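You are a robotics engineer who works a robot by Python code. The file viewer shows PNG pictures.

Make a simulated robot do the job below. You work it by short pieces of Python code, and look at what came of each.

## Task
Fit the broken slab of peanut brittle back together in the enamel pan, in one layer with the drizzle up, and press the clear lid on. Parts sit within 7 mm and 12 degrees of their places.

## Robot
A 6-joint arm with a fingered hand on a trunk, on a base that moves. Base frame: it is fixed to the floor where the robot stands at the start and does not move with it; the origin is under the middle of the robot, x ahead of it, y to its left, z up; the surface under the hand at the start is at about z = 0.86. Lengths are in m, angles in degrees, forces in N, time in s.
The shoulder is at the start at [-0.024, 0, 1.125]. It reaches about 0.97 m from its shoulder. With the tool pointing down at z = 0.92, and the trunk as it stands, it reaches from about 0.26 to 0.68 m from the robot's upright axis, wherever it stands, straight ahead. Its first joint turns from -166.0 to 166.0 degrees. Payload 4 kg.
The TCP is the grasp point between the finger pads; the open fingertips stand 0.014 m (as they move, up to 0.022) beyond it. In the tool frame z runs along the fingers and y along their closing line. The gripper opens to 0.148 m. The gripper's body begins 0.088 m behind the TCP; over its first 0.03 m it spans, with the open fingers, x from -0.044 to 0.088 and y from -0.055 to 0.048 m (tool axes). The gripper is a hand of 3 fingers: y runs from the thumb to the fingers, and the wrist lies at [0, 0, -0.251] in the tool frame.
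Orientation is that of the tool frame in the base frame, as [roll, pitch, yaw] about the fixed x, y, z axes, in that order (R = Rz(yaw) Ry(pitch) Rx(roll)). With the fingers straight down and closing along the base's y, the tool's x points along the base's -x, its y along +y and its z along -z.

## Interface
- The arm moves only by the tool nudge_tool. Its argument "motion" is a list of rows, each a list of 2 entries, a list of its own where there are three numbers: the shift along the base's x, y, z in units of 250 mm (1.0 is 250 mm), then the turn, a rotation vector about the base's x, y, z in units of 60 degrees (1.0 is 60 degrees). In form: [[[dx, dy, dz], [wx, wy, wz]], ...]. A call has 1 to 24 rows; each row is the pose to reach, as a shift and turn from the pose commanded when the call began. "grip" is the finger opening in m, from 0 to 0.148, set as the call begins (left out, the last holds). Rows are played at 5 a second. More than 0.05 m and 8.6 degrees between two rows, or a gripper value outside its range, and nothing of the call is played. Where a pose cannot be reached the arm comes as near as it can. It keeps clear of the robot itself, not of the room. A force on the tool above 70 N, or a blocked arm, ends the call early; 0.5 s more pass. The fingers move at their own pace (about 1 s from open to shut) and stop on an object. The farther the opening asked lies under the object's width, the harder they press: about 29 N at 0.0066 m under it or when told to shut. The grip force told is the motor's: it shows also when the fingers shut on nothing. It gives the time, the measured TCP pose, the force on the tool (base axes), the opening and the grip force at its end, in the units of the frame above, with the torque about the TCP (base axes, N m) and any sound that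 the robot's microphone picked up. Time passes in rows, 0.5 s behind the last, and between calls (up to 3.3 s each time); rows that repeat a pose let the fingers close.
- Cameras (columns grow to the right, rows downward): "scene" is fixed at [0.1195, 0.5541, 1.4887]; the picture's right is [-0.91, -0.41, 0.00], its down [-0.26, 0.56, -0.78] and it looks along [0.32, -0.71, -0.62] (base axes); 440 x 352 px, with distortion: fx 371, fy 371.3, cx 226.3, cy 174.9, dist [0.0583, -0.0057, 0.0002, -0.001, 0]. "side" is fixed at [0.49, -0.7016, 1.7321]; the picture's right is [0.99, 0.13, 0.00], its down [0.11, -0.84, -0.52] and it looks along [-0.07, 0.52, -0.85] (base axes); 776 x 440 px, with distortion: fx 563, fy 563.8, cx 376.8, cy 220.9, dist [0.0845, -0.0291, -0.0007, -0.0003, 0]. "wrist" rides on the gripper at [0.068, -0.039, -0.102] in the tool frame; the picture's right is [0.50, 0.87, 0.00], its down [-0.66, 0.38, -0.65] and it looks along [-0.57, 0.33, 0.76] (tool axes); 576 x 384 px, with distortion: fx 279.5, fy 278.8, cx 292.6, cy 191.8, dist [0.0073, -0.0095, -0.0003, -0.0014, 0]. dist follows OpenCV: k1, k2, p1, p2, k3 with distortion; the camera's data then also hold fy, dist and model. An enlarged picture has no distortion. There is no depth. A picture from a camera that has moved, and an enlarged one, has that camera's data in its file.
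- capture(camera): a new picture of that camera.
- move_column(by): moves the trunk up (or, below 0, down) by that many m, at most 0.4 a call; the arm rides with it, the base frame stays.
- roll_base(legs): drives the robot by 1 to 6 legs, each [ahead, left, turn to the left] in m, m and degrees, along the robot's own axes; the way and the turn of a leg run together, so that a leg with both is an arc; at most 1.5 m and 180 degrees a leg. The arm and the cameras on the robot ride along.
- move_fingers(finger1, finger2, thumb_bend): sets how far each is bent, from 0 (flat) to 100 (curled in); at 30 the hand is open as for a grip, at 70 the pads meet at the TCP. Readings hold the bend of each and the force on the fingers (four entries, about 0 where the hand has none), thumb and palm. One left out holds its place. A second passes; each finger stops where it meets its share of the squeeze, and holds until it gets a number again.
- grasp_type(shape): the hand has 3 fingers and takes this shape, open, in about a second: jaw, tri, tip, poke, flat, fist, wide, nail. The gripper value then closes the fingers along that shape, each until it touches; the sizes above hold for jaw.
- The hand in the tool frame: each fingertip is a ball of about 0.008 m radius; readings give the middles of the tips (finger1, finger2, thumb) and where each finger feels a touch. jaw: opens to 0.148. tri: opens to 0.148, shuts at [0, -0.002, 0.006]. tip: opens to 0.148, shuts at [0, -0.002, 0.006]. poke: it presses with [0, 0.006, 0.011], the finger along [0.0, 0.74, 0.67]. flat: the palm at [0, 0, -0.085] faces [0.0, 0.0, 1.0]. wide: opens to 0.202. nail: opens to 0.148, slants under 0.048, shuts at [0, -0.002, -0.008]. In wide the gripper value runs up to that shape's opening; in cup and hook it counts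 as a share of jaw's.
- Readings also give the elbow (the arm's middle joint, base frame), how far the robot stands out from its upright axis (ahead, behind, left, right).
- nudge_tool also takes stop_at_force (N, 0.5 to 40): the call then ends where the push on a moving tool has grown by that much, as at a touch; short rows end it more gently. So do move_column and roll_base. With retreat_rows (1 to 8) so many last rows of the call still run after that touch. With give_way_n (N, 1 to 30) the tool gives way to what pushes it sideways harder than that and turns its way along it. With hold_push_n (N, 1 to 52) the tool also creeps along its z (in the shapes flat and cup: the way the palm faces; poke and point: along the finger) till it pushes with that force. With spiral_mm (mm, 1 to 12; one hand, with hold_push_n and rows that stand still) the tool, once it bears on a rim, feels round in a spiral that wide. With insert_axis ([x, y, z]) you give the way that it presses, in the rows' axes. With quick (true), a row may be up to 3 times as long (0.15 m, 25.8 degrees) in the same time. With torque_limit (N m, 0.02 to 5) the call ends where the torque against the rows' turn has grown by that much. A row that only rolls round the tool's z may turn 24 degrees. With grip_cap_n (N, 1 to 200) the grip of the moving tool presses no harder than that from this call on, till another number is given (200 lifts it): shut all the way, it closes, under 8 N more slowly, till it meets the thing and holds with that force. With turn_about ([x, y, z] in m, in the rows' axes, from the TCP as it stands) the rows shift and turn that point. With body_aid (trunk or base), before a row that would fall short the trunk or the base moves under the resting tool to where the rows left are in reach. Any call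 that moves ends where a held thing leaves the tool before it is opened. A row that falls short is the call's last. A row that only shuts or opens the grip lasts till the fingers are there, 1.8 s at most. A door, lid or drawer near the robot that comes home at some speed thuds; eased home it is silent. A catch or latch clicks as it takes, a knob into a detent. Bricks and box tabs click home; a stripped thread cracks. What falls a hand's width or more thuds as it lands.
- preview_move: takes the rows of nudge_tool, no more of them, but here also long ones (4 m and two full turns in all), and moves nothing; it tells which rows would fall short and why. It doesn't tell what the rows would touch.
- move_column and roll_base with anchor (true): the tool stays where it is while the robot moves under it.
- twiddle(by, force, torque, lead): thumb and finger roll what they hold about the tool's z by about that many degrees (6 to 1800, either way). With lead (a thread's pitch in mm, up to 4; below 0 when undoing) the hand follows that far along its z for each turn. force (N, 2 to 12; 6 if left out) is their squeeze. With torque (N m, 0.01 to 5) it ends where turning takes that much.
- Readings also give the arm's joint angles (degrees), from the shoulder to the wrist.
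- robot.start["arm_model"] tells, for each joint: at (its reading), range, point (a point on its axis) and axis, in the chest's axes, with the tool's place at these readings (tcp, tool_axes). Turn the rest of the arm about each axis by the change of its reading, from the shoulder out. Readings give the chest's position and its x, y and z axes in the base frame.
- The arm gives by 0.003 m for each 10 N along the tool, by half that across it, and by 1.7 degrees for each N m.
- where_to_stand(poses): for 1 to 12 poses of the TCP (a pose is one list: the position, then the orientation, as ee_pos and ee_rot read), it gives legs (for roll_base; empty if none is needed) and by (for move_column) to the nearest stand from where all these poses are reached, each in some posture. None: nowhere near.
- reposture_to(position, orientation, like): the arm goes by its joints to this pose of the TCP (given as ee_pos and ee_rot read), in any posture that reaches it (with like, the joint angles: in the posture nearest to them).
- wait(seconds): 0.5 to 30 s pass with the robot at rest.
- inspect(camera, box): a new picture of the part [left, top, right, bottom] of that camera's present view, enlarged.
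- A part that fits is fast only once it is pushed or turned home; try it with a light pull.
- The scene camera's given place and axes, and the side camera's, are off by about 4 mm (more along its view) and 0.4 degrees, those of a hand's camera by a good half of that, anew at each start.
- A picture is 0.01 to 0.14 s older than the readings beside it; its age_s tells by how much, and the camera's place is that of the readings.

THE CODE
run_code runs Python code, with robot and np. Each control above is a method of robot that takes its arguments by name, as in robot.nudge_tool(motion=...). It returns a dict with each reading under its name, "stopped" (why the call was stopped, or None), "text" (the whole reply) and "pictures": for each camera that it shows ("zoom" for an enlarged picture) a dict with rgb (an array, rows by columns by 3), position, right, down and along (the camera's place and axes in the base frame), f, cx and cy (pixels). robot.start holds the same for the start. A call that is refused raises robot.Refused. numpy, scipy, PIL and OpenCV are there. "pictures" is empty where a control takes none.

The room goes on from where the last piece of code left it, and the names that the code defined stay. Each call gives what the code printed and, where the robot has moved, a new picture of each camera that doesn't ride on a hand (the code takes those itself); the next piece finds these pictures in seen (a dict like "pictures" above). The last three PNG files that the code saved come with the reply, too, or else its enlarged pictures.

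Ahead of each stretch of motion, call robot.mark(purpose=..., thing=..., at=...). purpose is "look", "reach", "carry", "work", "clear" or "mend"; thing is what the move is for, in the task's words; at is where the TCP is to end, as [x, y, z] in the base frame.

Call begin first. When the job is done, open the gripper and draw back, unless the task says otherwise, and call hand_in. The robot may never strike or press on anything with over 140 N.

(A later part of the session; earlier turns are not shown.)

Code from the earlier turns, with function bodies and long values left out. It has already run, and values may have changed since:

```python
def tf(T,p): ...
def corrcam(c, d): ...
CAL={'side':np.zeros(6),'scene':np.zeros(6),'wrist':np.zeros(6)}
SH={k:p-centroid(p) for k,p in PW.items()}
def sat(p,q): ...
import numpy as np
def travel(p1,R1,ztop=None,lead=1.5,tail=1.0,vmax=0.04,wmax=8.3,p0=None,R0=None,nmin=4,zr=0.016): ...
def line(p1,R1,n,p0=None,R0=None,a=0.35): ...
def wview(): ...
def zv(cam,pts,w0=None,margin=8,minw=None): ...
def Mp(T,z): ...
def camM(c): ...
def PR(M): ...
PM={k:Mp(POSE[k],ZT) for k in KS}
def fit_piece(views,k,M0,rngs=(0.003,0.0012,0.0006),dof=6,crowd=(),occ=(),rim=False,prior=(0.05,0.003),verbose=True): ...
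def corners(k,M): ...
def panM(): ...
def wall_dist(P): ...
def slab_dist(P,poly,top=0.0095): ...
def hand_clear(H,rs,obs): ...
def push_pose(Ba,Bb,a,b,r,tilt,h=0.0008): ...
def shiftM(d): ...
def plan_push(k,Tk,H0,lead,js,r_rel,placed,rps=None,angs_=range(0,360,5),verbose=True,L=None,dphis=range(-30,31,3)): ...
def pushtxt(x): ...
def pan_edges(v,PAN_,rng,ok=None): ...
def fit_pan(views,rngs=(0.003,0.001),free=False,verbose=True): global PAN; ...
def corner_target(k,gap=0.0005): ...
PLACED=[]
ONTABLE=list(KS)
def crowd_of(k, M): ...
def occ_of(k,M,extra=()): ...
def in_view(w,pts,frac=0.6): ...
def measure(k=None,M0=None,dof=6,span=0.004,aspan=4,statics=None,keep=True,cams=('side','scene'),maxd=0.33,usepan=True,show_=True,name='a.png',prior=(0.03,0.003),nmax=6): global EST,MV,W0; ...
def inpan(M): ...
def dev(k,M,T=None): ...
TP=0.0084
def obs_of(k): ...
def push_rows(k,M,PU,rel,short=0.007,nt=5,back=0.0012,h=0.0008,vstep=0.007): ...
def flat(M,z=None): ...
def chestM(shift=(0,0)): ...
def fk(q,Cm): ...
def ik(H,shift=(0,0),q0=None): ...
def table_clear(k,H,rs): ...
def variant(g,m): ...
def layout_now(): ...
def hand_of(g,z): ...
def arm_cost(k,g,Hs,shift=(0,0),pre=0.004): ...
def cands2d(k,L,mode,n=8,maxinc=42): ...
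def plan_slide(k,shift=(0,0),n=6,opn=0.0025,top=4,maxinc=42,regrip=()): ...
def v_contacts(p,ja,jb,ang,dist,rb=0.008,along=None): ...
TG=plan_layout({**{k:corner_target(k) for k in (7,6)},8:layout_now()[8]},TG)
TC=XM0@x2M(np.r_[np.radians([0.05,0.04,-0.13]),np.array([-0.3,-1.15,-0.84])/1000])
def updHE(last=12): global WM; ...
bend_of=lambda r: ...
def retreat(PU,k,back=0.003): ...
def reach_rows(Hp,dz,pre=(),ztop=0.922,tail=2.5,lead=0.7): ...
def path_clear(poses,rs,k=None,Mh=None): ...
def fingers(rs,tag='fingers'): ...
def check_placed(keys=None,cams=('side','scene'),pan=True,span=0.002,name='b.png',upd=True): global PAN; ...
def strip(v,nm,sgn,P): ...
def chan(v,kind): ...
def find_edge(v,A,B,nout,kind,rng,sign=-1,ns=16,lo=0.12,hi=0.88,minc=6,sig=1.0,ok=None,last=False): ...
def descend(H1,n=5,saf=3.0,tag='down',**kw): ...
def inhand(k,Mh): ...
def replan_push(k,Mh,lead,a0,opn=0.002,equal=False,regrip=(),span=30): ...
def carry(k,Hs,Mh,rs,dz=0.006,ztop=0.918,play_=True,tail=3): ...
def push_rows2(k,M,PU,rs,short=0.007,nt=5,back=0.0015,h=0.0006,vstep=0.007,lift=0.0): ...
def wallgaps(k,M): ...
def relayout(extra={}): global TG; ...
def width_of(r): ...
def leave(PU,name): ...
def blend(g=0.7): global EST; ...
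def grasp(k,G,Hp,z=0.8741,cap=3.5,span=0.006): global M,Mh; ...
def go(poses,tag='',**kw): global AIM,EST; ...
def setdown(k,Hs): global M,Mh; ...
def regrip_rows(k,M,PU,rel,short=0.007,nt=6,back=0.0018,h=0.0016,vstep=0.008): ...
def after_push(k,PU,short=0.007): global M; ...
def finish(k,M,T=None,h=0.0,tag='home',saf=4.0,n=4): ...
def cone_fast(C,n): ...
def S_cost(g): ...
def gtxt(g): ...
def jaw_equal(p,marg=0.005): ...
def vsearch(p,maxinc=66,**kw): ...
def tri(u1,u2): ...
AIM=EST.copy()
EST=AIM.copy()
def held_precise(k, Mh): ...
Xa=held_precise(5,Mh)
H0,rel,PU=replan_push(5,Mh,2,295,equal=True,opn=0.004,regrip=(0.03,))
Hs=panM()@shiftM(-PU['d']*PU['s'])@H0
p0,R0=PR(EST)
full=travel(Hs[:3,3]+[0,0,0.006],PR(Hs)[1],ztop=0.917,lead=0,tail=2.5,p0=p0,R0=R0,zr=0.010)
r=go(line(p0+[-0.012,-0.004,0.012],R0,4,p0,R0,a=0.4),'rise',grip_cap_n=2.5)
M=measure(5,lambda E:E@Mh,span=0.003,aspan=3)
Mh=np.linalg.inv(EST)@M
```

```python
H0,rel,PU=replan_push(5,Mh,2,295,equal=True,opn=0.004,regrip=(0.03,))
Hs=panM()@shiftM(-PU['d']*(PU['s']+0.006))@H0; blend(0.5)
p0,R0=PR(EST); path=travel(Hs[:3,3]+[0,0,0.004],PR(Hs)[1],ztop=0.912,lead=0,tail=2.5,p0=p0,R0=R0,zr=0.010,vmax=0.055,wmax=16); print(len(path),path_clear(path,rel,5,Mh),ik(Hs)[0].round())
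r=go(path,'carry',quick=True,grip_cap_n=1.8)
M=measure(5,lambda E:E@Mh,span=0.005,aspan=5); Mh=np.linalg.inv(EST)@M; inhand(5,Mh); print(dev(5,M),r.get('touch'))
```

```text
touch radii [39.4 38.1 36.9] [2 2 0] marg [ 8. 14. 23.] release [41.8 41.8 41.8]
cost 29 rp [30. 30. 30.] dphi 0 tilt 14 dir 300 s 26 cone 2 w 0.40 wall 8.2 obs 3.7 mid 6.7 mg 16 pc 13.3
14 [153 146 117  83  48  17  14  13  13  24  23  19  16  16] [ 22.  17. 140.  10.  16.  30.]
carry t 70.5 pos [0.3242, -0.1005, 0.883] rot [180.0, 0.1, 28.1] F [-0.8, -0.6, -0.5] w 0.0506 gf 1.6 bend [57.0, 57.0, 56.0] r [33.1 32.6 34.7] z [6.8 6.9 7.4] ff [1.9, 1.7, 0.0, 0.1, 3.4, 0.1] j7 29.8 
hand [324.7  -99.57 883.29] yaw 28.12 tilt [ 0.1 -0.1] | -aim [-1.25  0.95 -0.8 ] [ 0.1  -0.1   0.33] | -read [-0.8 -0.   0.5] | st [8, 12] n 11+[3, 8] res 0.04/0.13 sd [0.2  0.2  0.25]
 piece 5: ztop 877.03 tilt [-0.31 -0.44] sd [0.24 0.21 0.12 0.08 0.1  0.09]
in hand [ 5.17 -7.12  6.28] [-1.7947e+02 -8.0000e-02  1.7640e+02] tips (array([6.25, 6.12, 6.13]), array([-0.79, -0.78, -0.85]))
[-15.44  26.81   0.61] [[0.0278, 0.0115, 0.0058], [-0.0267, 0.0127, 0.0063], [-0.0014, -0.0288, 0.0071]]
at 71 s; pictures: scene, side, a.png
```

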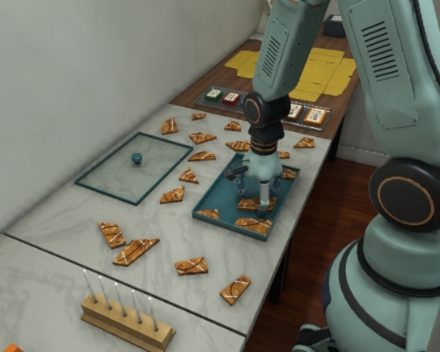

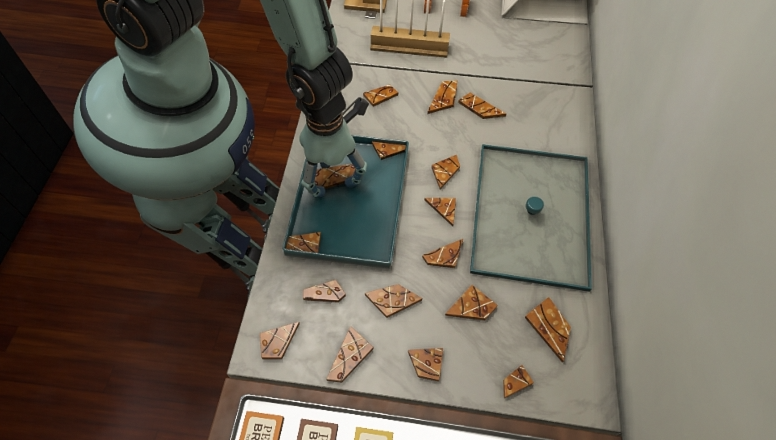

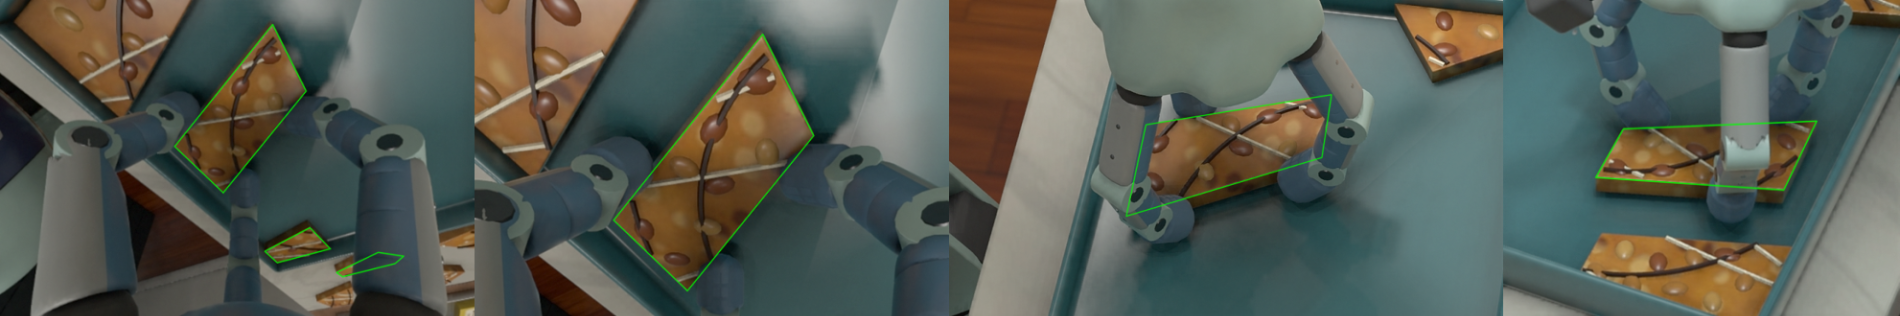

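```python
H1=EST.copy(); AIM=EST.copy(); setdown(5,H1)
H0,rel,PU2=replan_push(5,Mh,2,300,equal=True,opn=0.002,span=5)
H0,rel,PU=replan_push(5,Mh,2,300,equal=True,opn=0.002,span=5,regrip=(0.03,0.034))
```

```text
set t 71.7 pos [0.3254, -0.1011, 0.8787] rot [179.9, 0.1, 28.1] F [0.6, 0.1, 0.5] w 0.0506 gf 2.0 bend [57.0, 57.0, 56.0] r [33.1 32.6 34.7] z [6.8 6.9 7.4] ff [2.0, 1.8, 0.0, 0.2, 4.1, 0.1] j7 29.4 
hand [324.92 -99.5  879.42] yaw 28.17 tilt [ 0.05 -0.14] | -aim [0.22 0.07 0.45] [-0.05 -0.05  0.04] | -read [-0.2 -0.4  0. ] | st [8, 12] n 11+[3, 8] res 0.04/0.13 sd [0.2  0.21 0.25]
 piece 5: ztop 873.18 tilt [0. 0.] sd [0.12 0.08 0.09 0.08]
in hand [ 5.19 -7.13  6.24] [1.7997e+02 1.5000e-01 1.7644e+02] tips (array([6.25, 6.15, 6.1 ]), array([-0.49, -0.73, -1.19]))
[-15.67  26.72   0.62]
touch radii [40.  39.2 36.6] [2 2 0] marg [ 8. 12. 23.] release [41.2 41.2 41.2]
cost 28 rp [41.2 41.2 41.2] dphi 3 tilt 10 dir 300 s 26 cone 2 w 0.44 wall 2.6 obs 2.9 mid 2.9 mg 5 pc 13.3
touch radii [40.  39.2 36.6] [2 2 0] marg [ 8. 12. 23.] release [41.2 41.2 41.2]
cost 28 rp [41.2 41.2 41.2] dphi 3 tilt 10 dir 300 s 26 cone 2 w 0.44 wall 2.6 obs 2.9 mid 2.9 mg 5 pc 13.3
at 72 s; pictures: scene, side, a.png
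```

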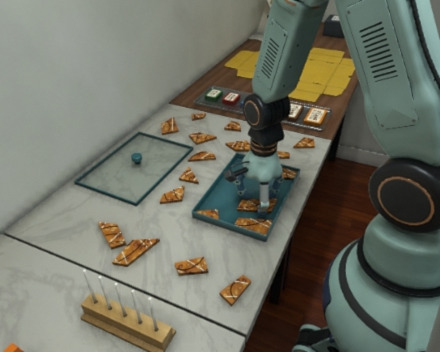

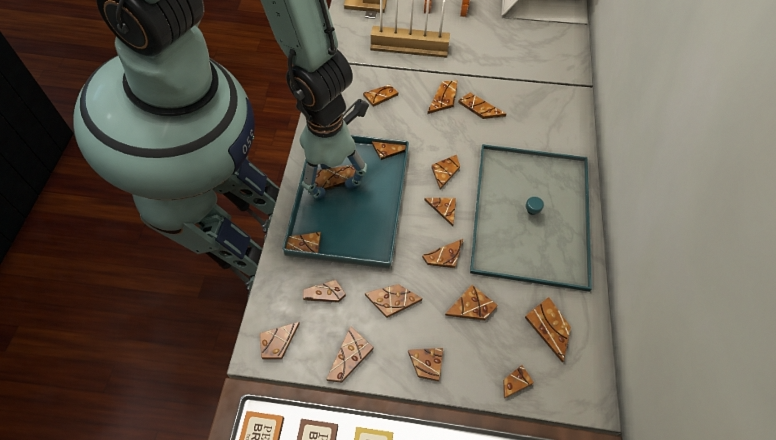

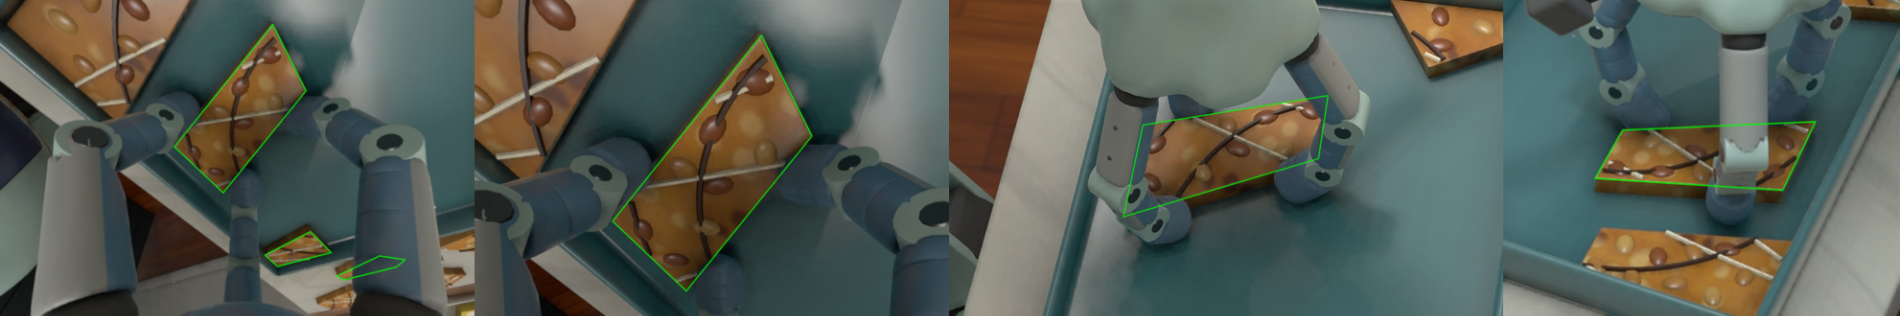

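```python
H0,rel,PU=replan_push(5,Mh,2,300,equal=True,opn=0.0,span=5); PU['tilt']=12
poses=push_rows2(5,M,PU,rel)
robot.mark(purpose='work',thing='slide piece 5 against piece 7 and the wall',at=[float(x) for x in (panM()@PU['H'])[:3,3]])
r=go([PR(EST)]+poses,'push',grip=width_of(rel[0]),stop_at_force=6)
after_push(5,PU)
```

```text
touch radii [40.  39.2 36.6] [2 2 0] marg [ 8. 12. 23.] release [40. 40. 40.]
cost 24 rp [40. 40. 40.] dphi 0 tilt 10 dir 300 s 24 cone 2 w 0.42 wall 2.1 obs 2.6 mid 2.6 mg 8 pc 12.3
clear wall [16.  16.5 16.8 17.3 17.7 17.9 16.8 13.6  9.9  6.6  5.5] laid 4.6 to piece [[-0.6, -0.2, 3.4], [-0.4, -0.0, 3.8], [-0.3, 0.1, 4.9], [0.4, 0.6, 6.2], [1.0, 1.1, 7.9], [1.3, 1.3, 8.7]]
push t 75.2 pos [0.3143, -0.0802, 0.8843] rot [-168.0, 0.2, 27.2] F [0.1, -0.3, 0.1] w 0.0641 gf 0.0 bend [53.0, 53.0, 53.0] r [40.2 38.8 39.9] z [6.5 6.  6. ] ff [0.1, 0.0, 0.1, 0.0, 0.0, 0.0] j7 17.5 
hand [313.93 -79.15 884.83] yaw 27.20 tilt [10.67  5.56] | -aim [0.27 0.83 0.61] [-0.01  0.08 -0.03] | -read [-0.7  0.3  0.3] | st [7, 8, 12] n 10+[2, 6] res 0.04/0.19 sd [0.13 0.1  0.13]
 piece 5: ztop 873.00 tilt [0. 0.] sd [0.13 0.08 0.1 ]
[-4.17  5.8  -0.01] (array([ 7.22,  6.61, 10.82]), array([ 1.26,  1.98, 14.28]))
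at 75 s; pictures: scene, side, a.png
```

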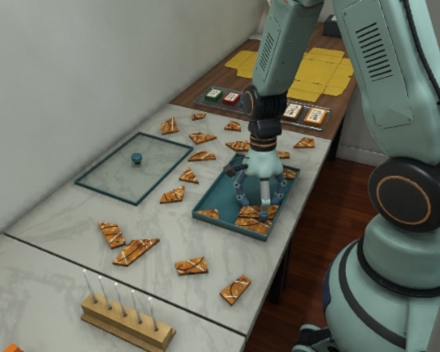

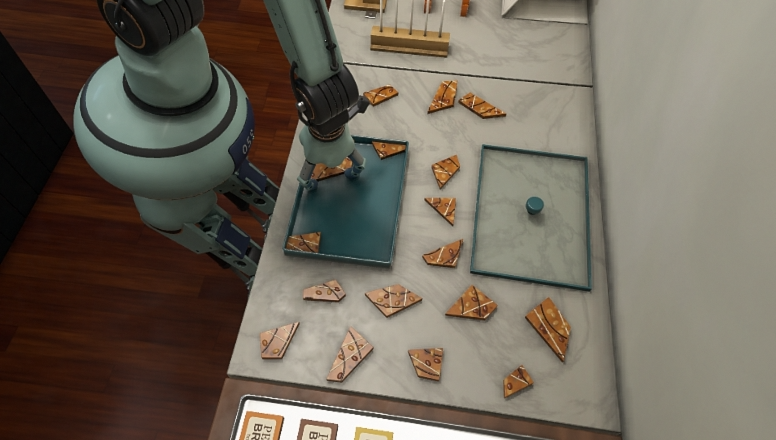

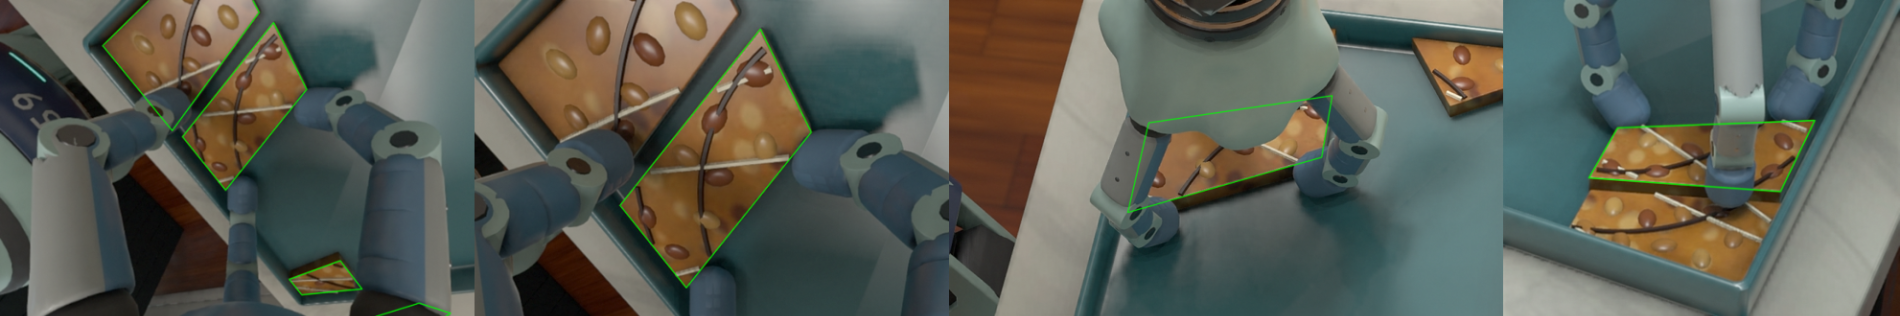

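```python
def gaps_now(k,M):
    p=tf(inpan(M),SH[k]); d={o:round(sat(p,tf(inpan(PM[o]),SH[o]))*1000,2) for o in PLACED if o!=k}
    return {o:x for o,x in d.items() if x<4},wallgaps(k,M)
r=finish(5,M)
M=measure(5,panM()@Mp(TG[5],TP),dof=3,span=0.003,aspan=3); print(dev(5,M),gaps_now(5,M))
```

```text
home t 76.3 pos [0.3098, -0.0752, 0.8848] rot [-168.1, 0.1, 27.2] F [-0.8, -1.3, 1.2] w 0.0642 gf 0.2 bend [53.0, 53.0, 53.0] r [40.2 39.4 39.9] z [6.5 6.6 6. ] ff [1.4, 1.0, 0.1, 0.0, 0.1, 0.0] j7 17.4 
hand [310.43 -74.48 883.63] yaw 27.17 tilt [10.59  5.54] | -aim [ 0.62 -1.17 -1.2 ] [-0.08 -0.01 -0.04] | -read [ 0.  -0.5 -0.4] | st [7, 8] n 11+[2, 5] res 0.04/0.17 sd [0.13 0.1  0.15]
 piece 5: ztop 873.00 tilt [0. 0.] sd [0.15 0.1  0.12]
[-0.94  0.83 -0.54] ({7: np.float64(1.23)}, {('x', 1): [1.37, 1.74]})
at 76 s; pictures: scene, side, a.png
```

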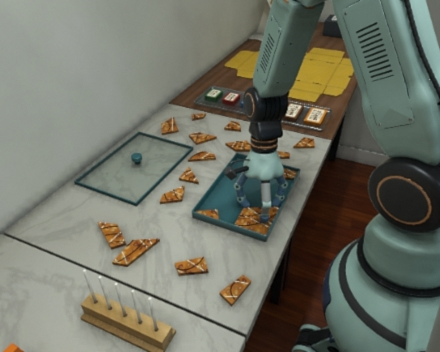

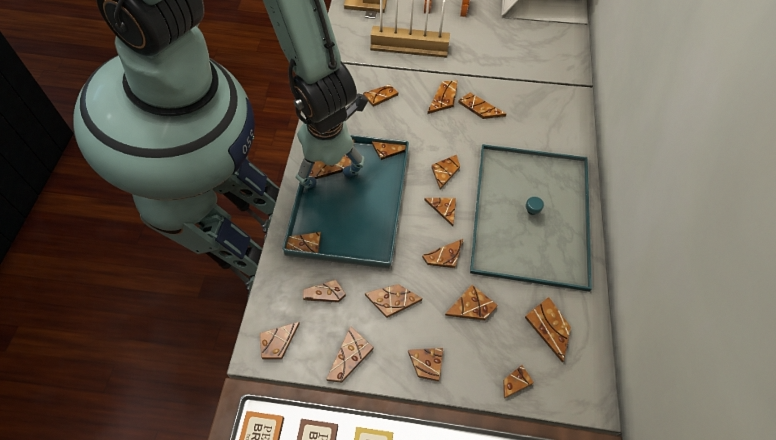

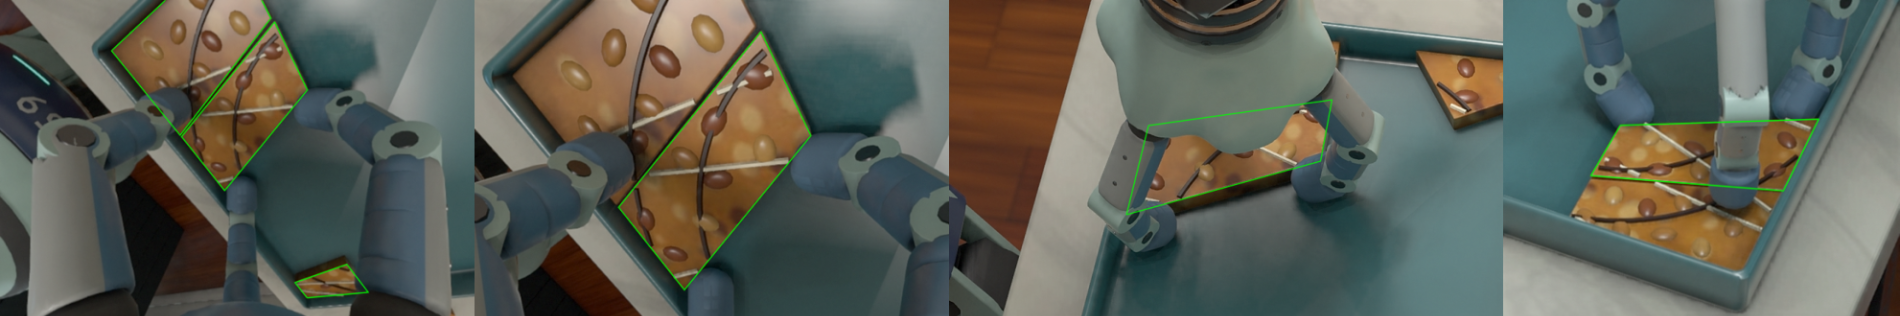

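```python
T=np.array(inpan(M)); T=T+0.7*(np.array(TG[5])-T+[0,0,0]); T[0]=inpan(M)[0]+np.radians(0.4)
r=finish(5,M,T=T,h=0.0013,n=3)
M=measure(5,panM()@Mp(TG[5],TP),dof=3,span=0.002,aspan=2); print(dev(5,M),gaps_now(5,M))
```

```text
home t 77.3 pos [0.3091, -0.0752, 0.8837] rot [-168.0, 0.2, 27.2] F [0.2, -0.5, -0.2] w 0.0639 gf 0.0 bend [53.0, 53.0, 53.0] r [39.5 39.4 39.9] z [5.4 6.6 6. ] ff [0.0, 0.0, 0.0, 0.1, 0.0, 0.0] j7 17.3 
hand [308.63 -74.02 884.41] yaw 27.21 tilt [10.64  5.58] | -aim [-1.21 -0.12 -0.52] [ 0.06  0.03 -0.36] | -read [-0.9 -0.2  0.7] | st [7, 8] n 11+[2, 5] res 0.07/0.18 sd [0.16 0.14 0.19]
 piece 5: ztop 873.00 tilt [0. 0.] sd [0.15 0.1  0.12]
[ 0.25 -0.46 -0.4 ] ({7: np.float64(-0.29)}, {('x', 1): [0.16, 0.65]})
at 77 s; pictures: scene, side, a.png
```

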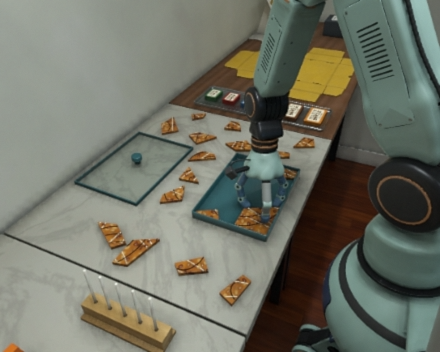

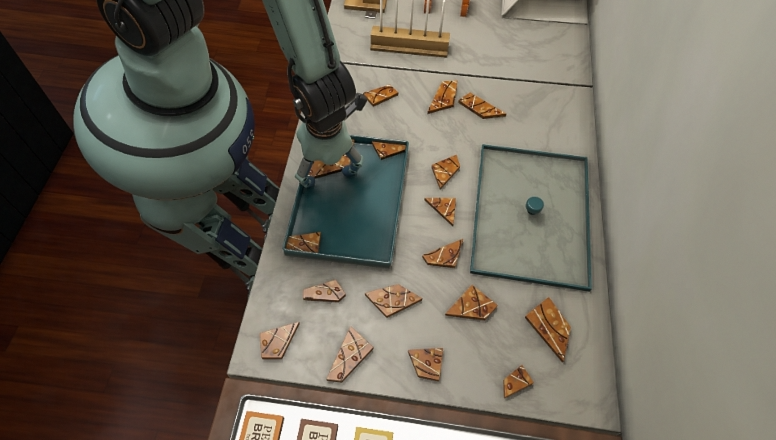

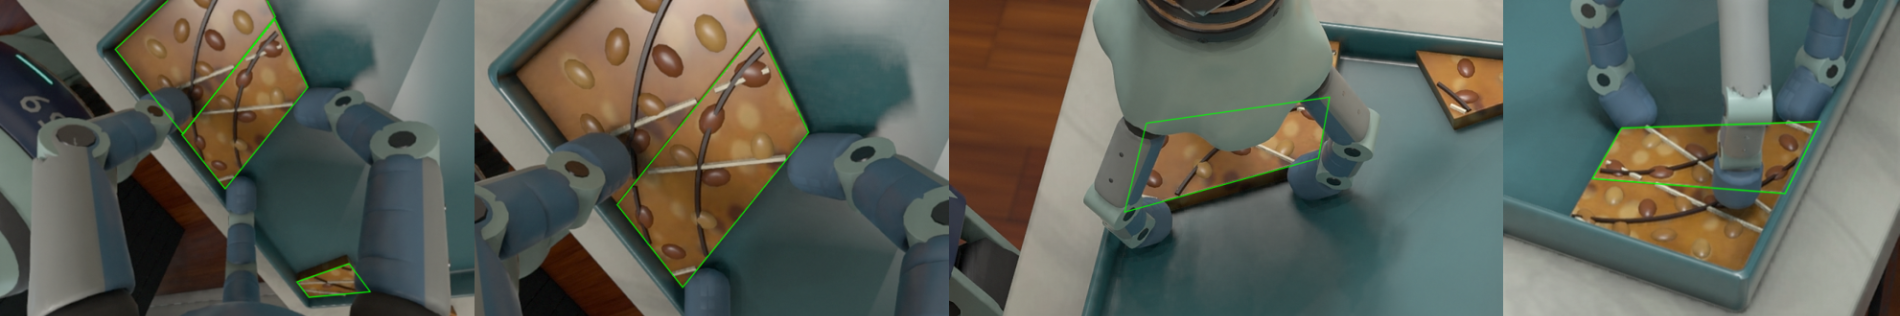

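```python
PM[5]=flat(M); PLACED.append(5); PUlast=PU; RELlast=rel; updHE()
push_pose.__defaults__=(0.0023,); push_rows2.__defaults__=(0.007,5,0.0015,0.0023,0.007,0.0); regrip_rows.__defaults__=(0.007,6,0.0018,0.003,0.008)
relayout()
out=plan_slide(3,top=5,n=3,regrip=(0.02,))
```

```text
W [-0.59  1.11 -0.05] [0.45 0.53 0.43] [ 0.02 -0.06  0.02] [0.05 0.07 0.06]
3 dev [ 0.5 -0.7] 0.1 {9: 1.6, 13: 1.4, 5: 1.8, 0: 0.3}
9 dev [-0.1 -0.3] 0.6 {3: 1.6, 8: 1.4, 11: 1.0, 15: 1.2, 13: 1.9, 0: 1.0}
15 dev [-0.2  0.5] 0.1 {8: 2.3, 9: 1.2, 11: 1.2, 14: 1.4, 0: 0.3}
59 lead 2 yaw 258.0 r [32. 32. 32.] edges [1 0 3] inc [35. 24. 12.] marg [32. 22. 35.] cone 6 bary [0.35 0.18 0.47] 
      cost 35 rp [20. 20. 20.] dphi 6 tilt 20 dir 340 s 28 cone 1 w 0.47 wall 7.5 obs 19.1 mid 13.9 mg 8 pc 13.8 
      {'turn': array([36., 14.]), 'j7': [43, -31, -16], 'j4': [103, 136, 124], 'j6': [36, 19, 43], 'tc': np.float64(1.8)}
60 lead 2 yaw 255.0 r [31. 37. 31.] edges [1 0 3] inc [32. 27. 15.] marg [33. 24. 29.] cone 2 bary [0.31 0.25 0.43] 
      cost 34 rp [20. 20. 20.] dphi 6 tilt 20 dir 345 s 28 cone 0 w 0.39 wall 7.5 obs 19.0 mid 14.1 mg 8 pc 15.8 
      {'turn': array([33., 14.]), 'j7': [47, -27, -16], 'j4': [103, 137, 124], 'j6': [36, 18, 43], 'tc': np.float64(3.2)}
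65 lead 2 yaw 261.0 r [32. 32. 32.] edges [1 0 3] inc [38. 21.  9.] marg [32. 19. 35.] cone 9 bary [0.33 0.21 0.46] 
      cost 35 rp [20. 20. 20.] dphi 0 tilt 20 dir 340 s 30 cone 4 w 0.41 wall 7.2 obs 17.2 mid 14.0 mg 10 pc 12.6 
      {'turn': array([39., 14.]), 'j7': [40, -33, -15], 'j4': [103, 136, 123], 'j6': [36, 19, 43], 'tc': np.float64(3.9)}
67 lead 0 yaw 18.0 r [32. 32. 32.] edges [3 1 0] inc [12. 35. 24.] marg [35. 32. 22.] cone 6 bary [0.47 0.35 0.18] 
      cost 38 rp [20. 20. 20.] dphi 6 tilt 20 dir 340 s 36 cone 1 w 0.47 wall 7.3 obs 26.2 mid 14.3 mg 8 pc 9.0 
      {'turn': array([156.,  14.]), 'j7': [-77, -150, -136], 'j4': [103, 134, 124], 'j6': [36, 19, 43], 'tc': np.float64(1.8)}
68 lead 0 yaw 15.0 r [31. 31. 37.] edges [3 1 0] inc [15. 32. 27.] marg [29. 33. 24.] cone 2 bary [0.43 0.31 0.25] 
      cost 37 rp [20. 20. 20.] dphi 6 tilt 20 dir 345 s 36 cone 0 w 0.39 wall 7.3 obs 26.1 mid 14.4 mg 8 pc 11.5 
      {'turn': array([153.,  14.]), 'j7': [-73, -146, -136], 'j4': [103, 135, 124], 'j6': [36, 19, 43], 'tc': np.float64(3.2)}
at 77 s; pictures: none, as the robot has not moved
```

```python
def to_pick(k,G,Hp,pre,rlast,pre_open=0.004,dz=0.013,check=True):
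    eq=G['spread']<0.0003; r1=G['r']+pre_open; same=eq and np.ptp(rlast)<1e-4 and abs(rlast[0]-r1[0])<0.0008
    if eq and not same and len(pre):
        print('clear',path_clear(pre,rlast)); go(pre,'leave'); pre=()
    poses=reach_rows(Hp,dz if eq else 0.017,pre,ztop=0.915,lead=0.3,tail=2)
    quick=len(poses)>22
    if quick:
        p0,R0=pre[-1] if len(pre) else PR(EST); p1,R1=PR(Hp); poses=list(pre)+travel(p1+[0,0,dz if eq else 0.017],R1,ztop=0.915,lead=0.3,tail=2.5,p0=p0,R0=R0,zr=0.011,wmax=13)
    print(len(poses),'clear',path_clear(poses,r1 if eq else rlast))
    robot.mark(purpose='reach',thing=f'piece of brittle ({k})',at=[float(x) for x in Hp[:3,3]])
    kw=dict(quick=True) if quick else {}
    if eq and not same: kw['grip']=width_of(r1[0])
    go(poses,'over',**kw)
    if not eq: fingers(r1)
    measure()
    if check: check_placed()
k=3; c_,G,PU,info=out[0]; Hp=info['Hp']
to_pick(3,G,Hp,leave(PUlast,'piece of brittle (5)'),RELlast)
```

```text
clear [ 1  3  8 16]
leave t 78.5 pos [0.3118, -0.0814, 0.9173] rot [-171.6, 0.3, 27.6] F [0.6, -0.3, 0.5] w 0.0643 gf 0.0 bend [53.0, 53.0, 53.0] r [40.2 39.4 39.9] z [6.5 6.6 6. ] ff [0.0, 0.0, 0.0, 0.0, 0.1, 0.0] j7 23.9 
12 clear [23 29 24 19 20 18 26 47 67 81 78 76]
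over t 81.2 pos [0.5235, 0.1392, 0.8887] rot [179.8, 0.1, 63.3] F [0.2, -0.1, -0.4] w 0.0554 gf 0.0 bend [55.0, 55.0, 55.0] r [36.1 36.3 36.3] z [7.1 5.8 5.7] ff [0.0, 0.0, 0.0, 0.0, 0.0, 0.1] j7 42.8 
hand [525.09 140.73 889.82] yaw 63.43 tilt [-0.18 -0.06] | -aim [1.79 0.21 1.49] [-0.18 -0.06  0.31] | -read [ 1.  -0.4  0.5] | st [3, 4, 2, 9, 6] n 12+[0, 0] res 0.05/0.21 sd [0.07 0.08 0.14]
pan: n 32 sides [0, 1, 2, 3] res 0.049 moved [ 0.01  0.02 -0.  ] []
8 dev [-0.01  0.01 -0.01] change [-0.01 -0.01 -0.01] n 7 [0, 1, 2, 3] res 0.06/0.40 
7 dev [ 0.23 -0.7  -0.45] change [ 0.22 -0.72 -0.45] n 6 [0, 1, 2, 3] res 0.09/0.24 
6 dev [0.01 0.01 0.  ] change [0. 0. 0.] n 7 [0, 2, 3] res 0.09/0.19 
5 dev [0.02 0.01 0.11] change [ 0.01 -0.01  0.11] n 8 [0, 1, 2, 3] res 0.09/0.16
at 81 s; pictures: scene, side, a.png, b.png
```

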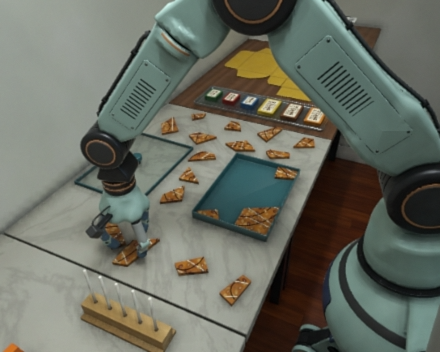

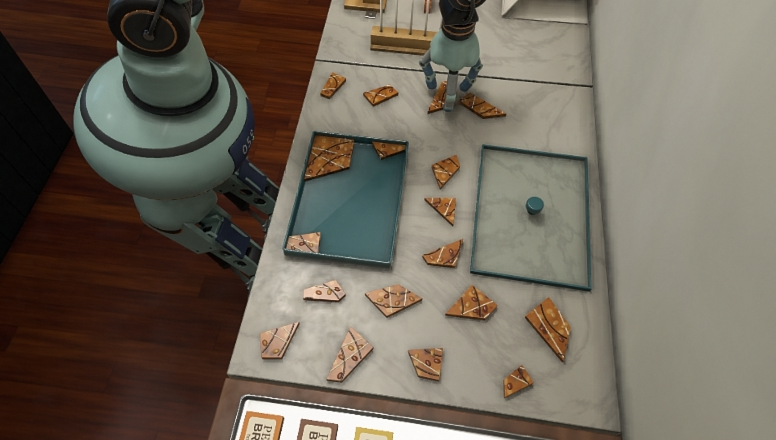

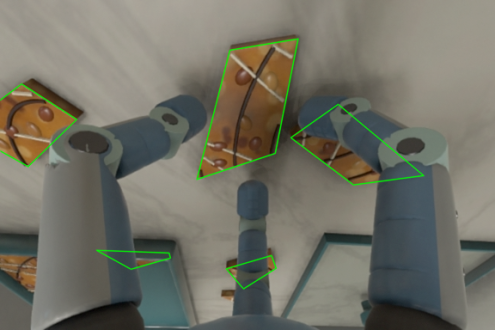

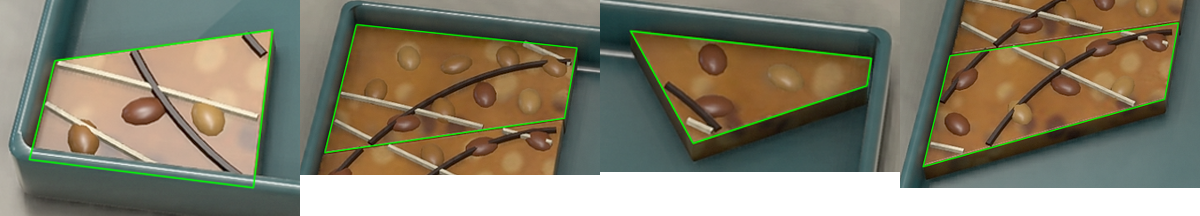

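```python
print([(o,wallgaps(o,PM[o])) for o in PLACED], gaps_now(5,PM[5])[0])
grasp(3,G,Hp,z=0.8742,cap=2.2)
relayout()
H0,rel,PU=replan_push(3,Mh,2,340,equal=True,regrip=(0.02,0.024))
Hs=panM()@shiftM(-PU['d']*(PU['s']+0.002))@H0
```

```text
[(8, {('x', 1): [-0.0, -0.0], ('y', 1): [0.61, 0.62]}), (7, {('y', -1): [-0.45, 0.06], ('x', 1): [0.24, 0.69]}), (6, {('x', -1): [1.14, 1.03], ('y', -1): [0.22, 0.0]}), (5, {('x', 1): [0.13, 0.72]})] {7: np.float64(0.85)}
down t 82.7 pos [0.5224, 0.1398, 0.8748] rot [179.8, 0.1, 63.2] F [0.9, -0.1, 2.8] w 0.056 gf 0.0 bend [55.0, 55.0, 55.0] r [36.1 36.3 36.3] z [7.1 5.8 5.7] ff [2.3, 0.2, 0.0, 0.0, 0.0, 0.1] j7 43.0 
close t 83.7 pos [0.5223, 0.1399, 0.875] rot [179.8, 0.0, 63.3] F [0.3, 0.8, 3.8] w 0.0432 gf 2.6 bend [58.0, 58.0, 59.0] r [31.2 29.7 29.9] z [6.7 6.  6.1] ff [4.0, 2.4, 0.0, 0.0, 3.0, 0.0] j7 42.9 
hand [522.71 141.09 875.29] yaw 63.40 tilt [-0.12 -0.26] | -aim [-0.59  0.56  1.09] [-0.12 -0.26  0.28] | -read [0.2 0.2 0.5] | st [4, 2, 6, 9] n 4+[4, 9] res 0.03/0.16 sd [0.1  0.15 0.21]
 piece 3: ztop 869.14 tilt [-0.05 -0.24] sd [0.19 0.31 0.13 0.09 0.11 0.12]
in hand [ 6.2  -5.74  6.12] [-1.7992e+02 -2.0000e-02  6.4210e+01] tips (array([6.94, 6.35, 6.95]), array([-0.58,  0.17,  0.  ]))
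shift [0.43 1.11 0.02] -0.8
3 dev [ 0.5 -0.7] 0.1 {9: 1.6, 13: 1.4, 5: 1.7, 0: 0.3}
9 dev [-0.1 -0.3] 0.6 {3: 1.6, 8: 1.4, 11: 1.0, 15: 1.2, 13: 1.9, 0: 1.0}
15 dev [-0.2  0.5] 0.1 {8: 2.3, 9: 1.2, 11: 1.2, 14: 1.4, 0: 0.3}
touch radii [33.3 31.5 31. ] [1 0 3] marg [33. 22. 36.] release [34.5 34.5 34.5]
cost 34 rp [20. 20. 20.] dphi 3 tilt 20 dir 335 s 30 cone 2 w 0.49 wall 7.3 obs 17.9 mid 13.9 mg 9 pc 10.6
at 84 s; pictures: scene, side, a.png
```

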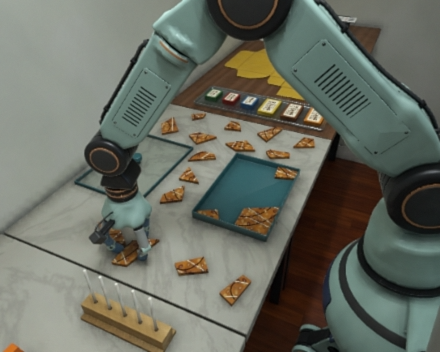

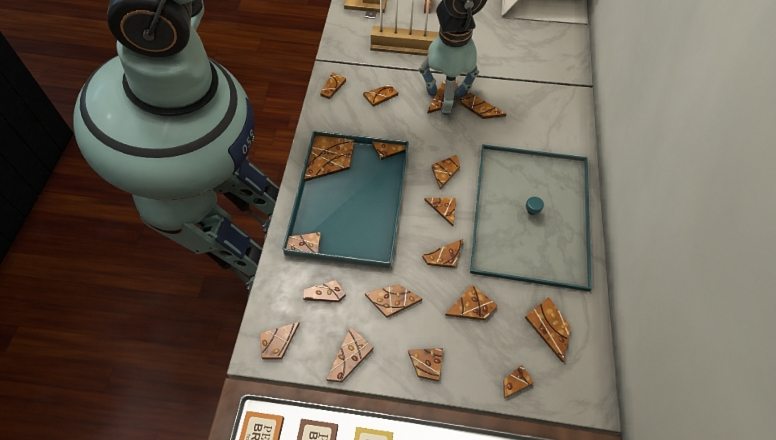

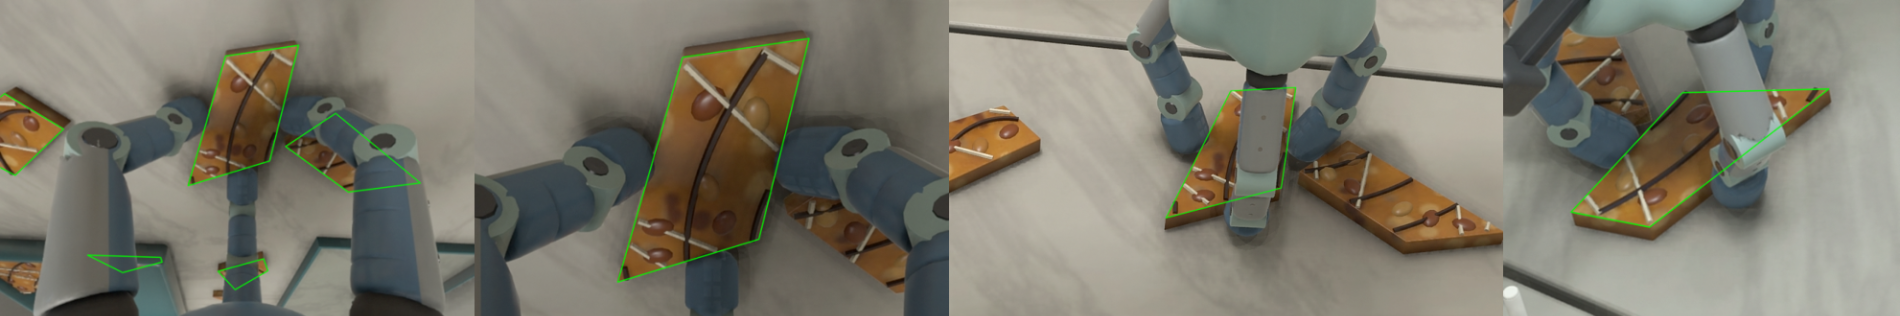

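```python
def carry(k,Hs,Mh,rs,dz=0.005,ztop=0.915,tail=3):
    p1,R1=PR(Hs); p0,R0=PR(EST); kw={}
    path=travel(p1+[0,0,dz],R1,ztop=ztop,lead=1.7,tail=tail,p0=p0,R0=R0,zr=0.011)
    if len(path)>19: path=travel(p1+[0,0,dz],R1,ztop=ztop,lead=1.7,tail=tail,p0=p0,R0=R0,zr=0.011,wmax=14,vmax=0.048); kw['quick']=True
    print(len(path),'clear',path_clear(path,rs,k,Mh))
    robot.mark(purpose='carry',thing=f'piece of brittle ({k}) into the pan',at=[float(x) for x in p1])
    if k in ONTABLE: ONTABLE.remove(k)
    return go(path,'carry',**kw)
blend(0.4); r=carry(3,Hs,Mh,rel)
M=measure(3,lambda E:E@Mh,show_=False); Mh=np.linalg.inv(EST)@M; inhand(3,Mh); print(dev(3,M))
setdown(3,Hs)
A,B=regrip_rows(3,M,PU,rel)
```

```text
16 clear [75 76 73 52 25 18 18 18 18 28 37 26 23 18  8  5]
carry t 87.3 pos [0.3229, -0.1632, 0.8843] rot [-179.7, 0.2, 78.6] F [0.3, 1.5, -0.8] w 0.0428 gf 2.4 bend [58.0, 58.0, 59.0] r [30.  29.7 29.9] z [5.2 6.  6.1] ff [2.2, 1.8, 0.1, 0.0, 3.3, 0.1] j7 -31.1 
hand [ 322.69 -161.82  883.11] yaw 78.69 tilt [-0.09  0.25] | -aim [-1.22  0.11 -1.02] [-0.09  0.25  0.09] | -read [-0.3 -0.2 -0.7] | st [8, 12, 13, 11] n 20+[4, 8] res 0.04/0.22 sd [0.08 0.16 0.16]
 piece 3: ztop 876.83 tilt [-0.61 -0.25] sd [0.16 0.34 0.13 0.08 0.16 0.11]
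in hand [ 6.44 -6.34  6.29] [179.37   0.34  63.34] tips (array([6.1 , 6.77, 6.43]), array([ 1.01, -0.16,  0.39]))
[-27.2   13.09   0.96]
set t 88.3 pos [0.3249, -0.1651, 0.8795] rot [179.9, -0.1, 78.6] F [-0.6, -0.1, 0.4] w 0.0424 gf 1.8 bend [58.0, 58.0, 59.0] r [30.  29.7 29.9] z [5.2 6.  6.1] ff [2.2, 1.7, 0.0, 0.1, 3.4, 0.0] j7 -33.1 
hand [ 323.84 -163.05  879.27] yaw 78.62 tilt [ 0.1  -0.22] | -aim [-0.06 -1.12  0.29] [ 0.1  -0.22  0.02] | -read [-0.3  0.1  0.1] | st [8, 12, 13, 11] n 19+[4, 8] res 0.04/0.19 sd [0.08 0.15 0.16]
 piece 3: ztop 873.23 tilt [0. 0.] sd [0.11 0.09 0.13 0.11]
in hand [ 6.44 -6.33  6.03] [179.96  -0.24  63.37] tips (array([6.07, 6.77, 6.44]), array([ 0.96,  0.03, -0.17]))
[-28.43  14.28   0.85]
clear wall/laid [5.3 9.1] to piece [[2.0, 3.7, 4.1], [2.1, 3.7, 6.3], [3.1, 4.8, 8.7], [7.3, 9.6, 11.1], [11.2, 13.9, 12.6], [12.6, 15.5, 12.6]]
clear wall/laid [13.5 16.8] to piece [[3.0, 3.4, 7.6], [2.0, 2.4, 5.1]]
at 88 s; pictures: scene, side, a.png
```

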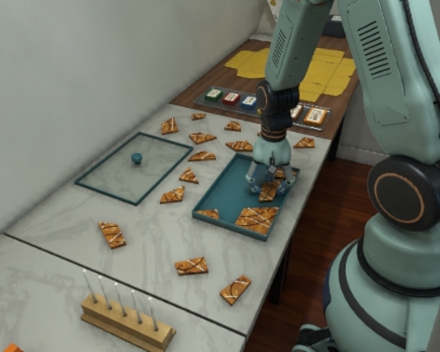

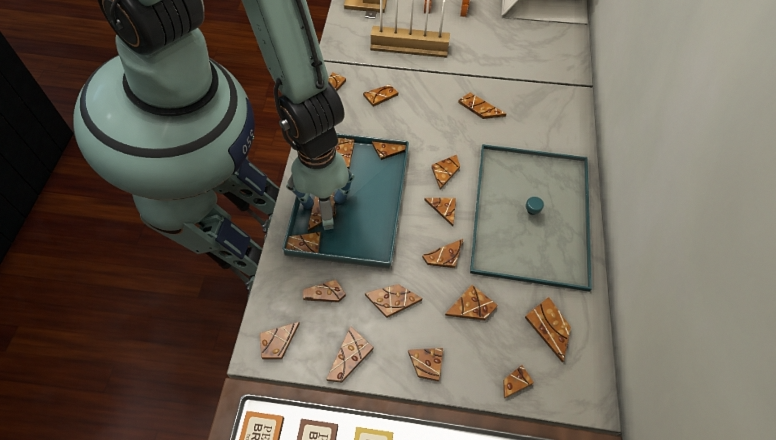

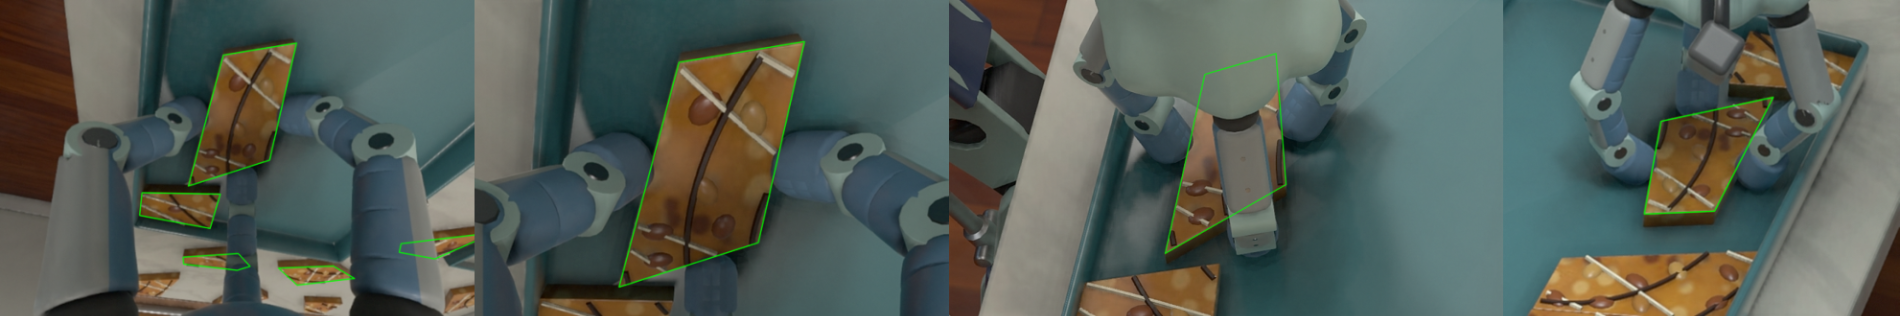

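```python
def slide_regrip(k,PU,rel,what):
    A,B=regrip_rows(k,M,PU,rel)
    robot.mark(purpose='work',thing=what,at=[float(x) for x in (panM()@PU['H'])[:3,3]])
    go([PR(EST)]+A,'tip',grip=width_of(rel[0])); go(B,'push',grip=width_of(PU['rp'][0]),stop_at_force=6); after_push(k,PU)
slide_regrip(3,PU,rel,'slide piece 3 against the wall and piece 5')
```

```text
clear wall/laid [5.3 9.1] to piece [[2.0, 3.7, 4.1], [2.1, 3.7, 6.3], [3.1, 4.8, 8.7], [7.3, 9.6, 11.1], [11.2, 13.9, 12.6], [12.6, 15.5, 12.6]]
clear wall/laid [13.5 16.8] to piece [[3.0, 3.4, 7.6], [2.0, 2.4, 5.1]]
tip t 90.7 pos [0.3391, -0.1677, 0.8879] rot [-159.7, 0.4, 82.3] F [0.1, 0.6, 0.0] w 0.0531 gf 0.1 bend [56.0, 56.0, 56.0] r [34.3 34.9 35.8] z [6.3 5.1 7. ] ff [0.0, 0.0, 0.0, 0.1, 0.1, 0.0] j7 -15.6 
push t 93.1 pos [0.3151, -0.1556, 0.884] rot [-159.7, 0.3, 81.7] F [-0.7, -1.1, 0.1] w 0.0239 gf 0.0 bend [64.0, 63.0, 64.0] r [19.9 20.7 20. ] z [5.6 5.5 6.4] ff [0.1, 0.1, 0.0, 0.1, 0.0, 0.0] j7 -14.9 
hand [ 315.68 -153.75  885.02] yaw 81.60 tilt [ 2.68 20.07] | -aim [-0.53  0.75  0.37] [-0.23  0.29  0.05] | -read [0.  0.9 0.3] | st [8, 12] n 11+[3, 8] res 0.04/0.14 sd [0.12 0.22 0.22]
 piece 3: ztop 873.00 tilt [0. 0.] sd [0.11 0.07 0.1 ]
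[-6.32  2.74 -1.47] (array([  7.58,   8.08, -16.18]), array([ 3.19,  3.45, 12.94]))
at 93 s; pictures: scene, side, a.png
```

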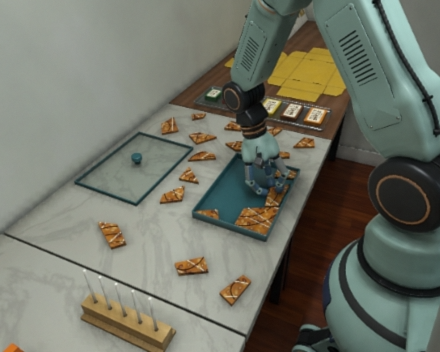

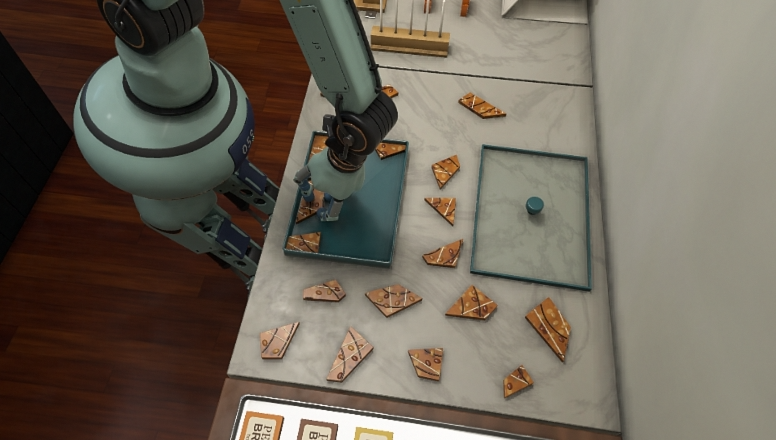

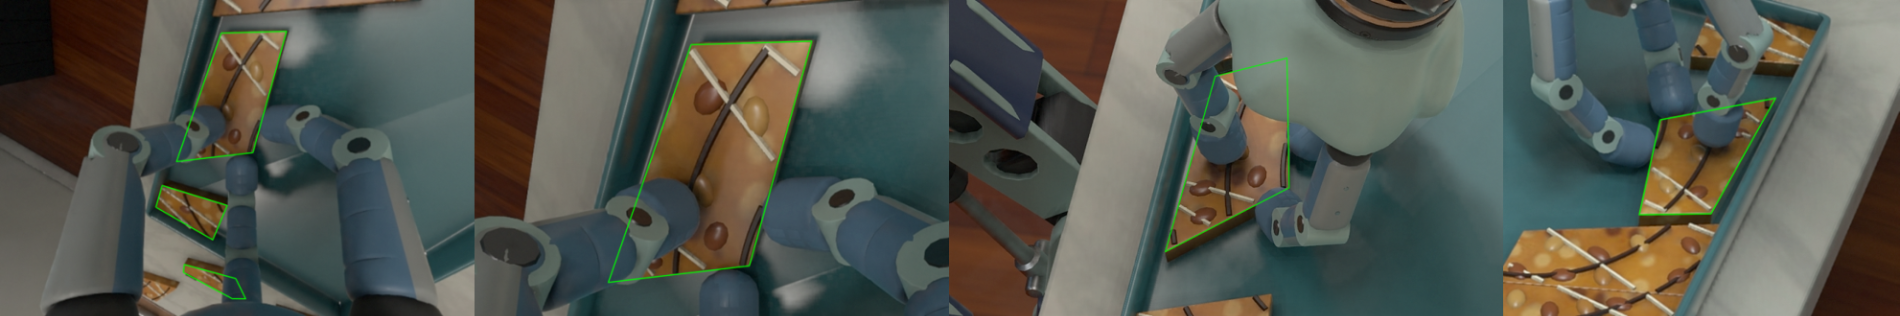

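```python
T=np.array(TG[3]); T[2]-=0.0004; TG[3]=tuple(T)
r=finish(3,M,h=-0.0005)
M=measure(3,panM()@Mp(TG[3],TP),dof=3,span=0.003,aspan=3); print(dev(3,M),gaps_now(3,M))
```

```text
home t 94.2 pos [0.3104, -0.1516, 0.8838] rot [-159.8, 0.3, 82.9] F [0.1, -0.2, 0.9] w 0.0239 gf 0.0 bend [64.0, 63.0, 64.0] r [19.9 20.7 20. ] z [5.6 5.5 6.4] ff [0.1, 1.1, 0.0, 0.0, 0.0, 0.0] j7 -15.2 
hand [ 310.22 -150.81  882.88] yaw 82.87 tilt [ 2.21 19.95] | -aim [ 0.59 -0.74 -1.64] [-0.02 -0.18 -0.19] | -read [ 0.1 -0.1 -0.7] | st [8, 12] n 13+[3, 7] res 0.05/0.16 sd [0.13 0.23 0.23]
 piece 3: ztop 873.00 tilt [0. 0.] sd [0.12 0.08 0.11]
[-0.35  0.4  -0.69] ({5: np.float64(1.92)}, {('x', 1): [1.12, 0.13]})
at 94 s; pictures: scene, side, a.png
```

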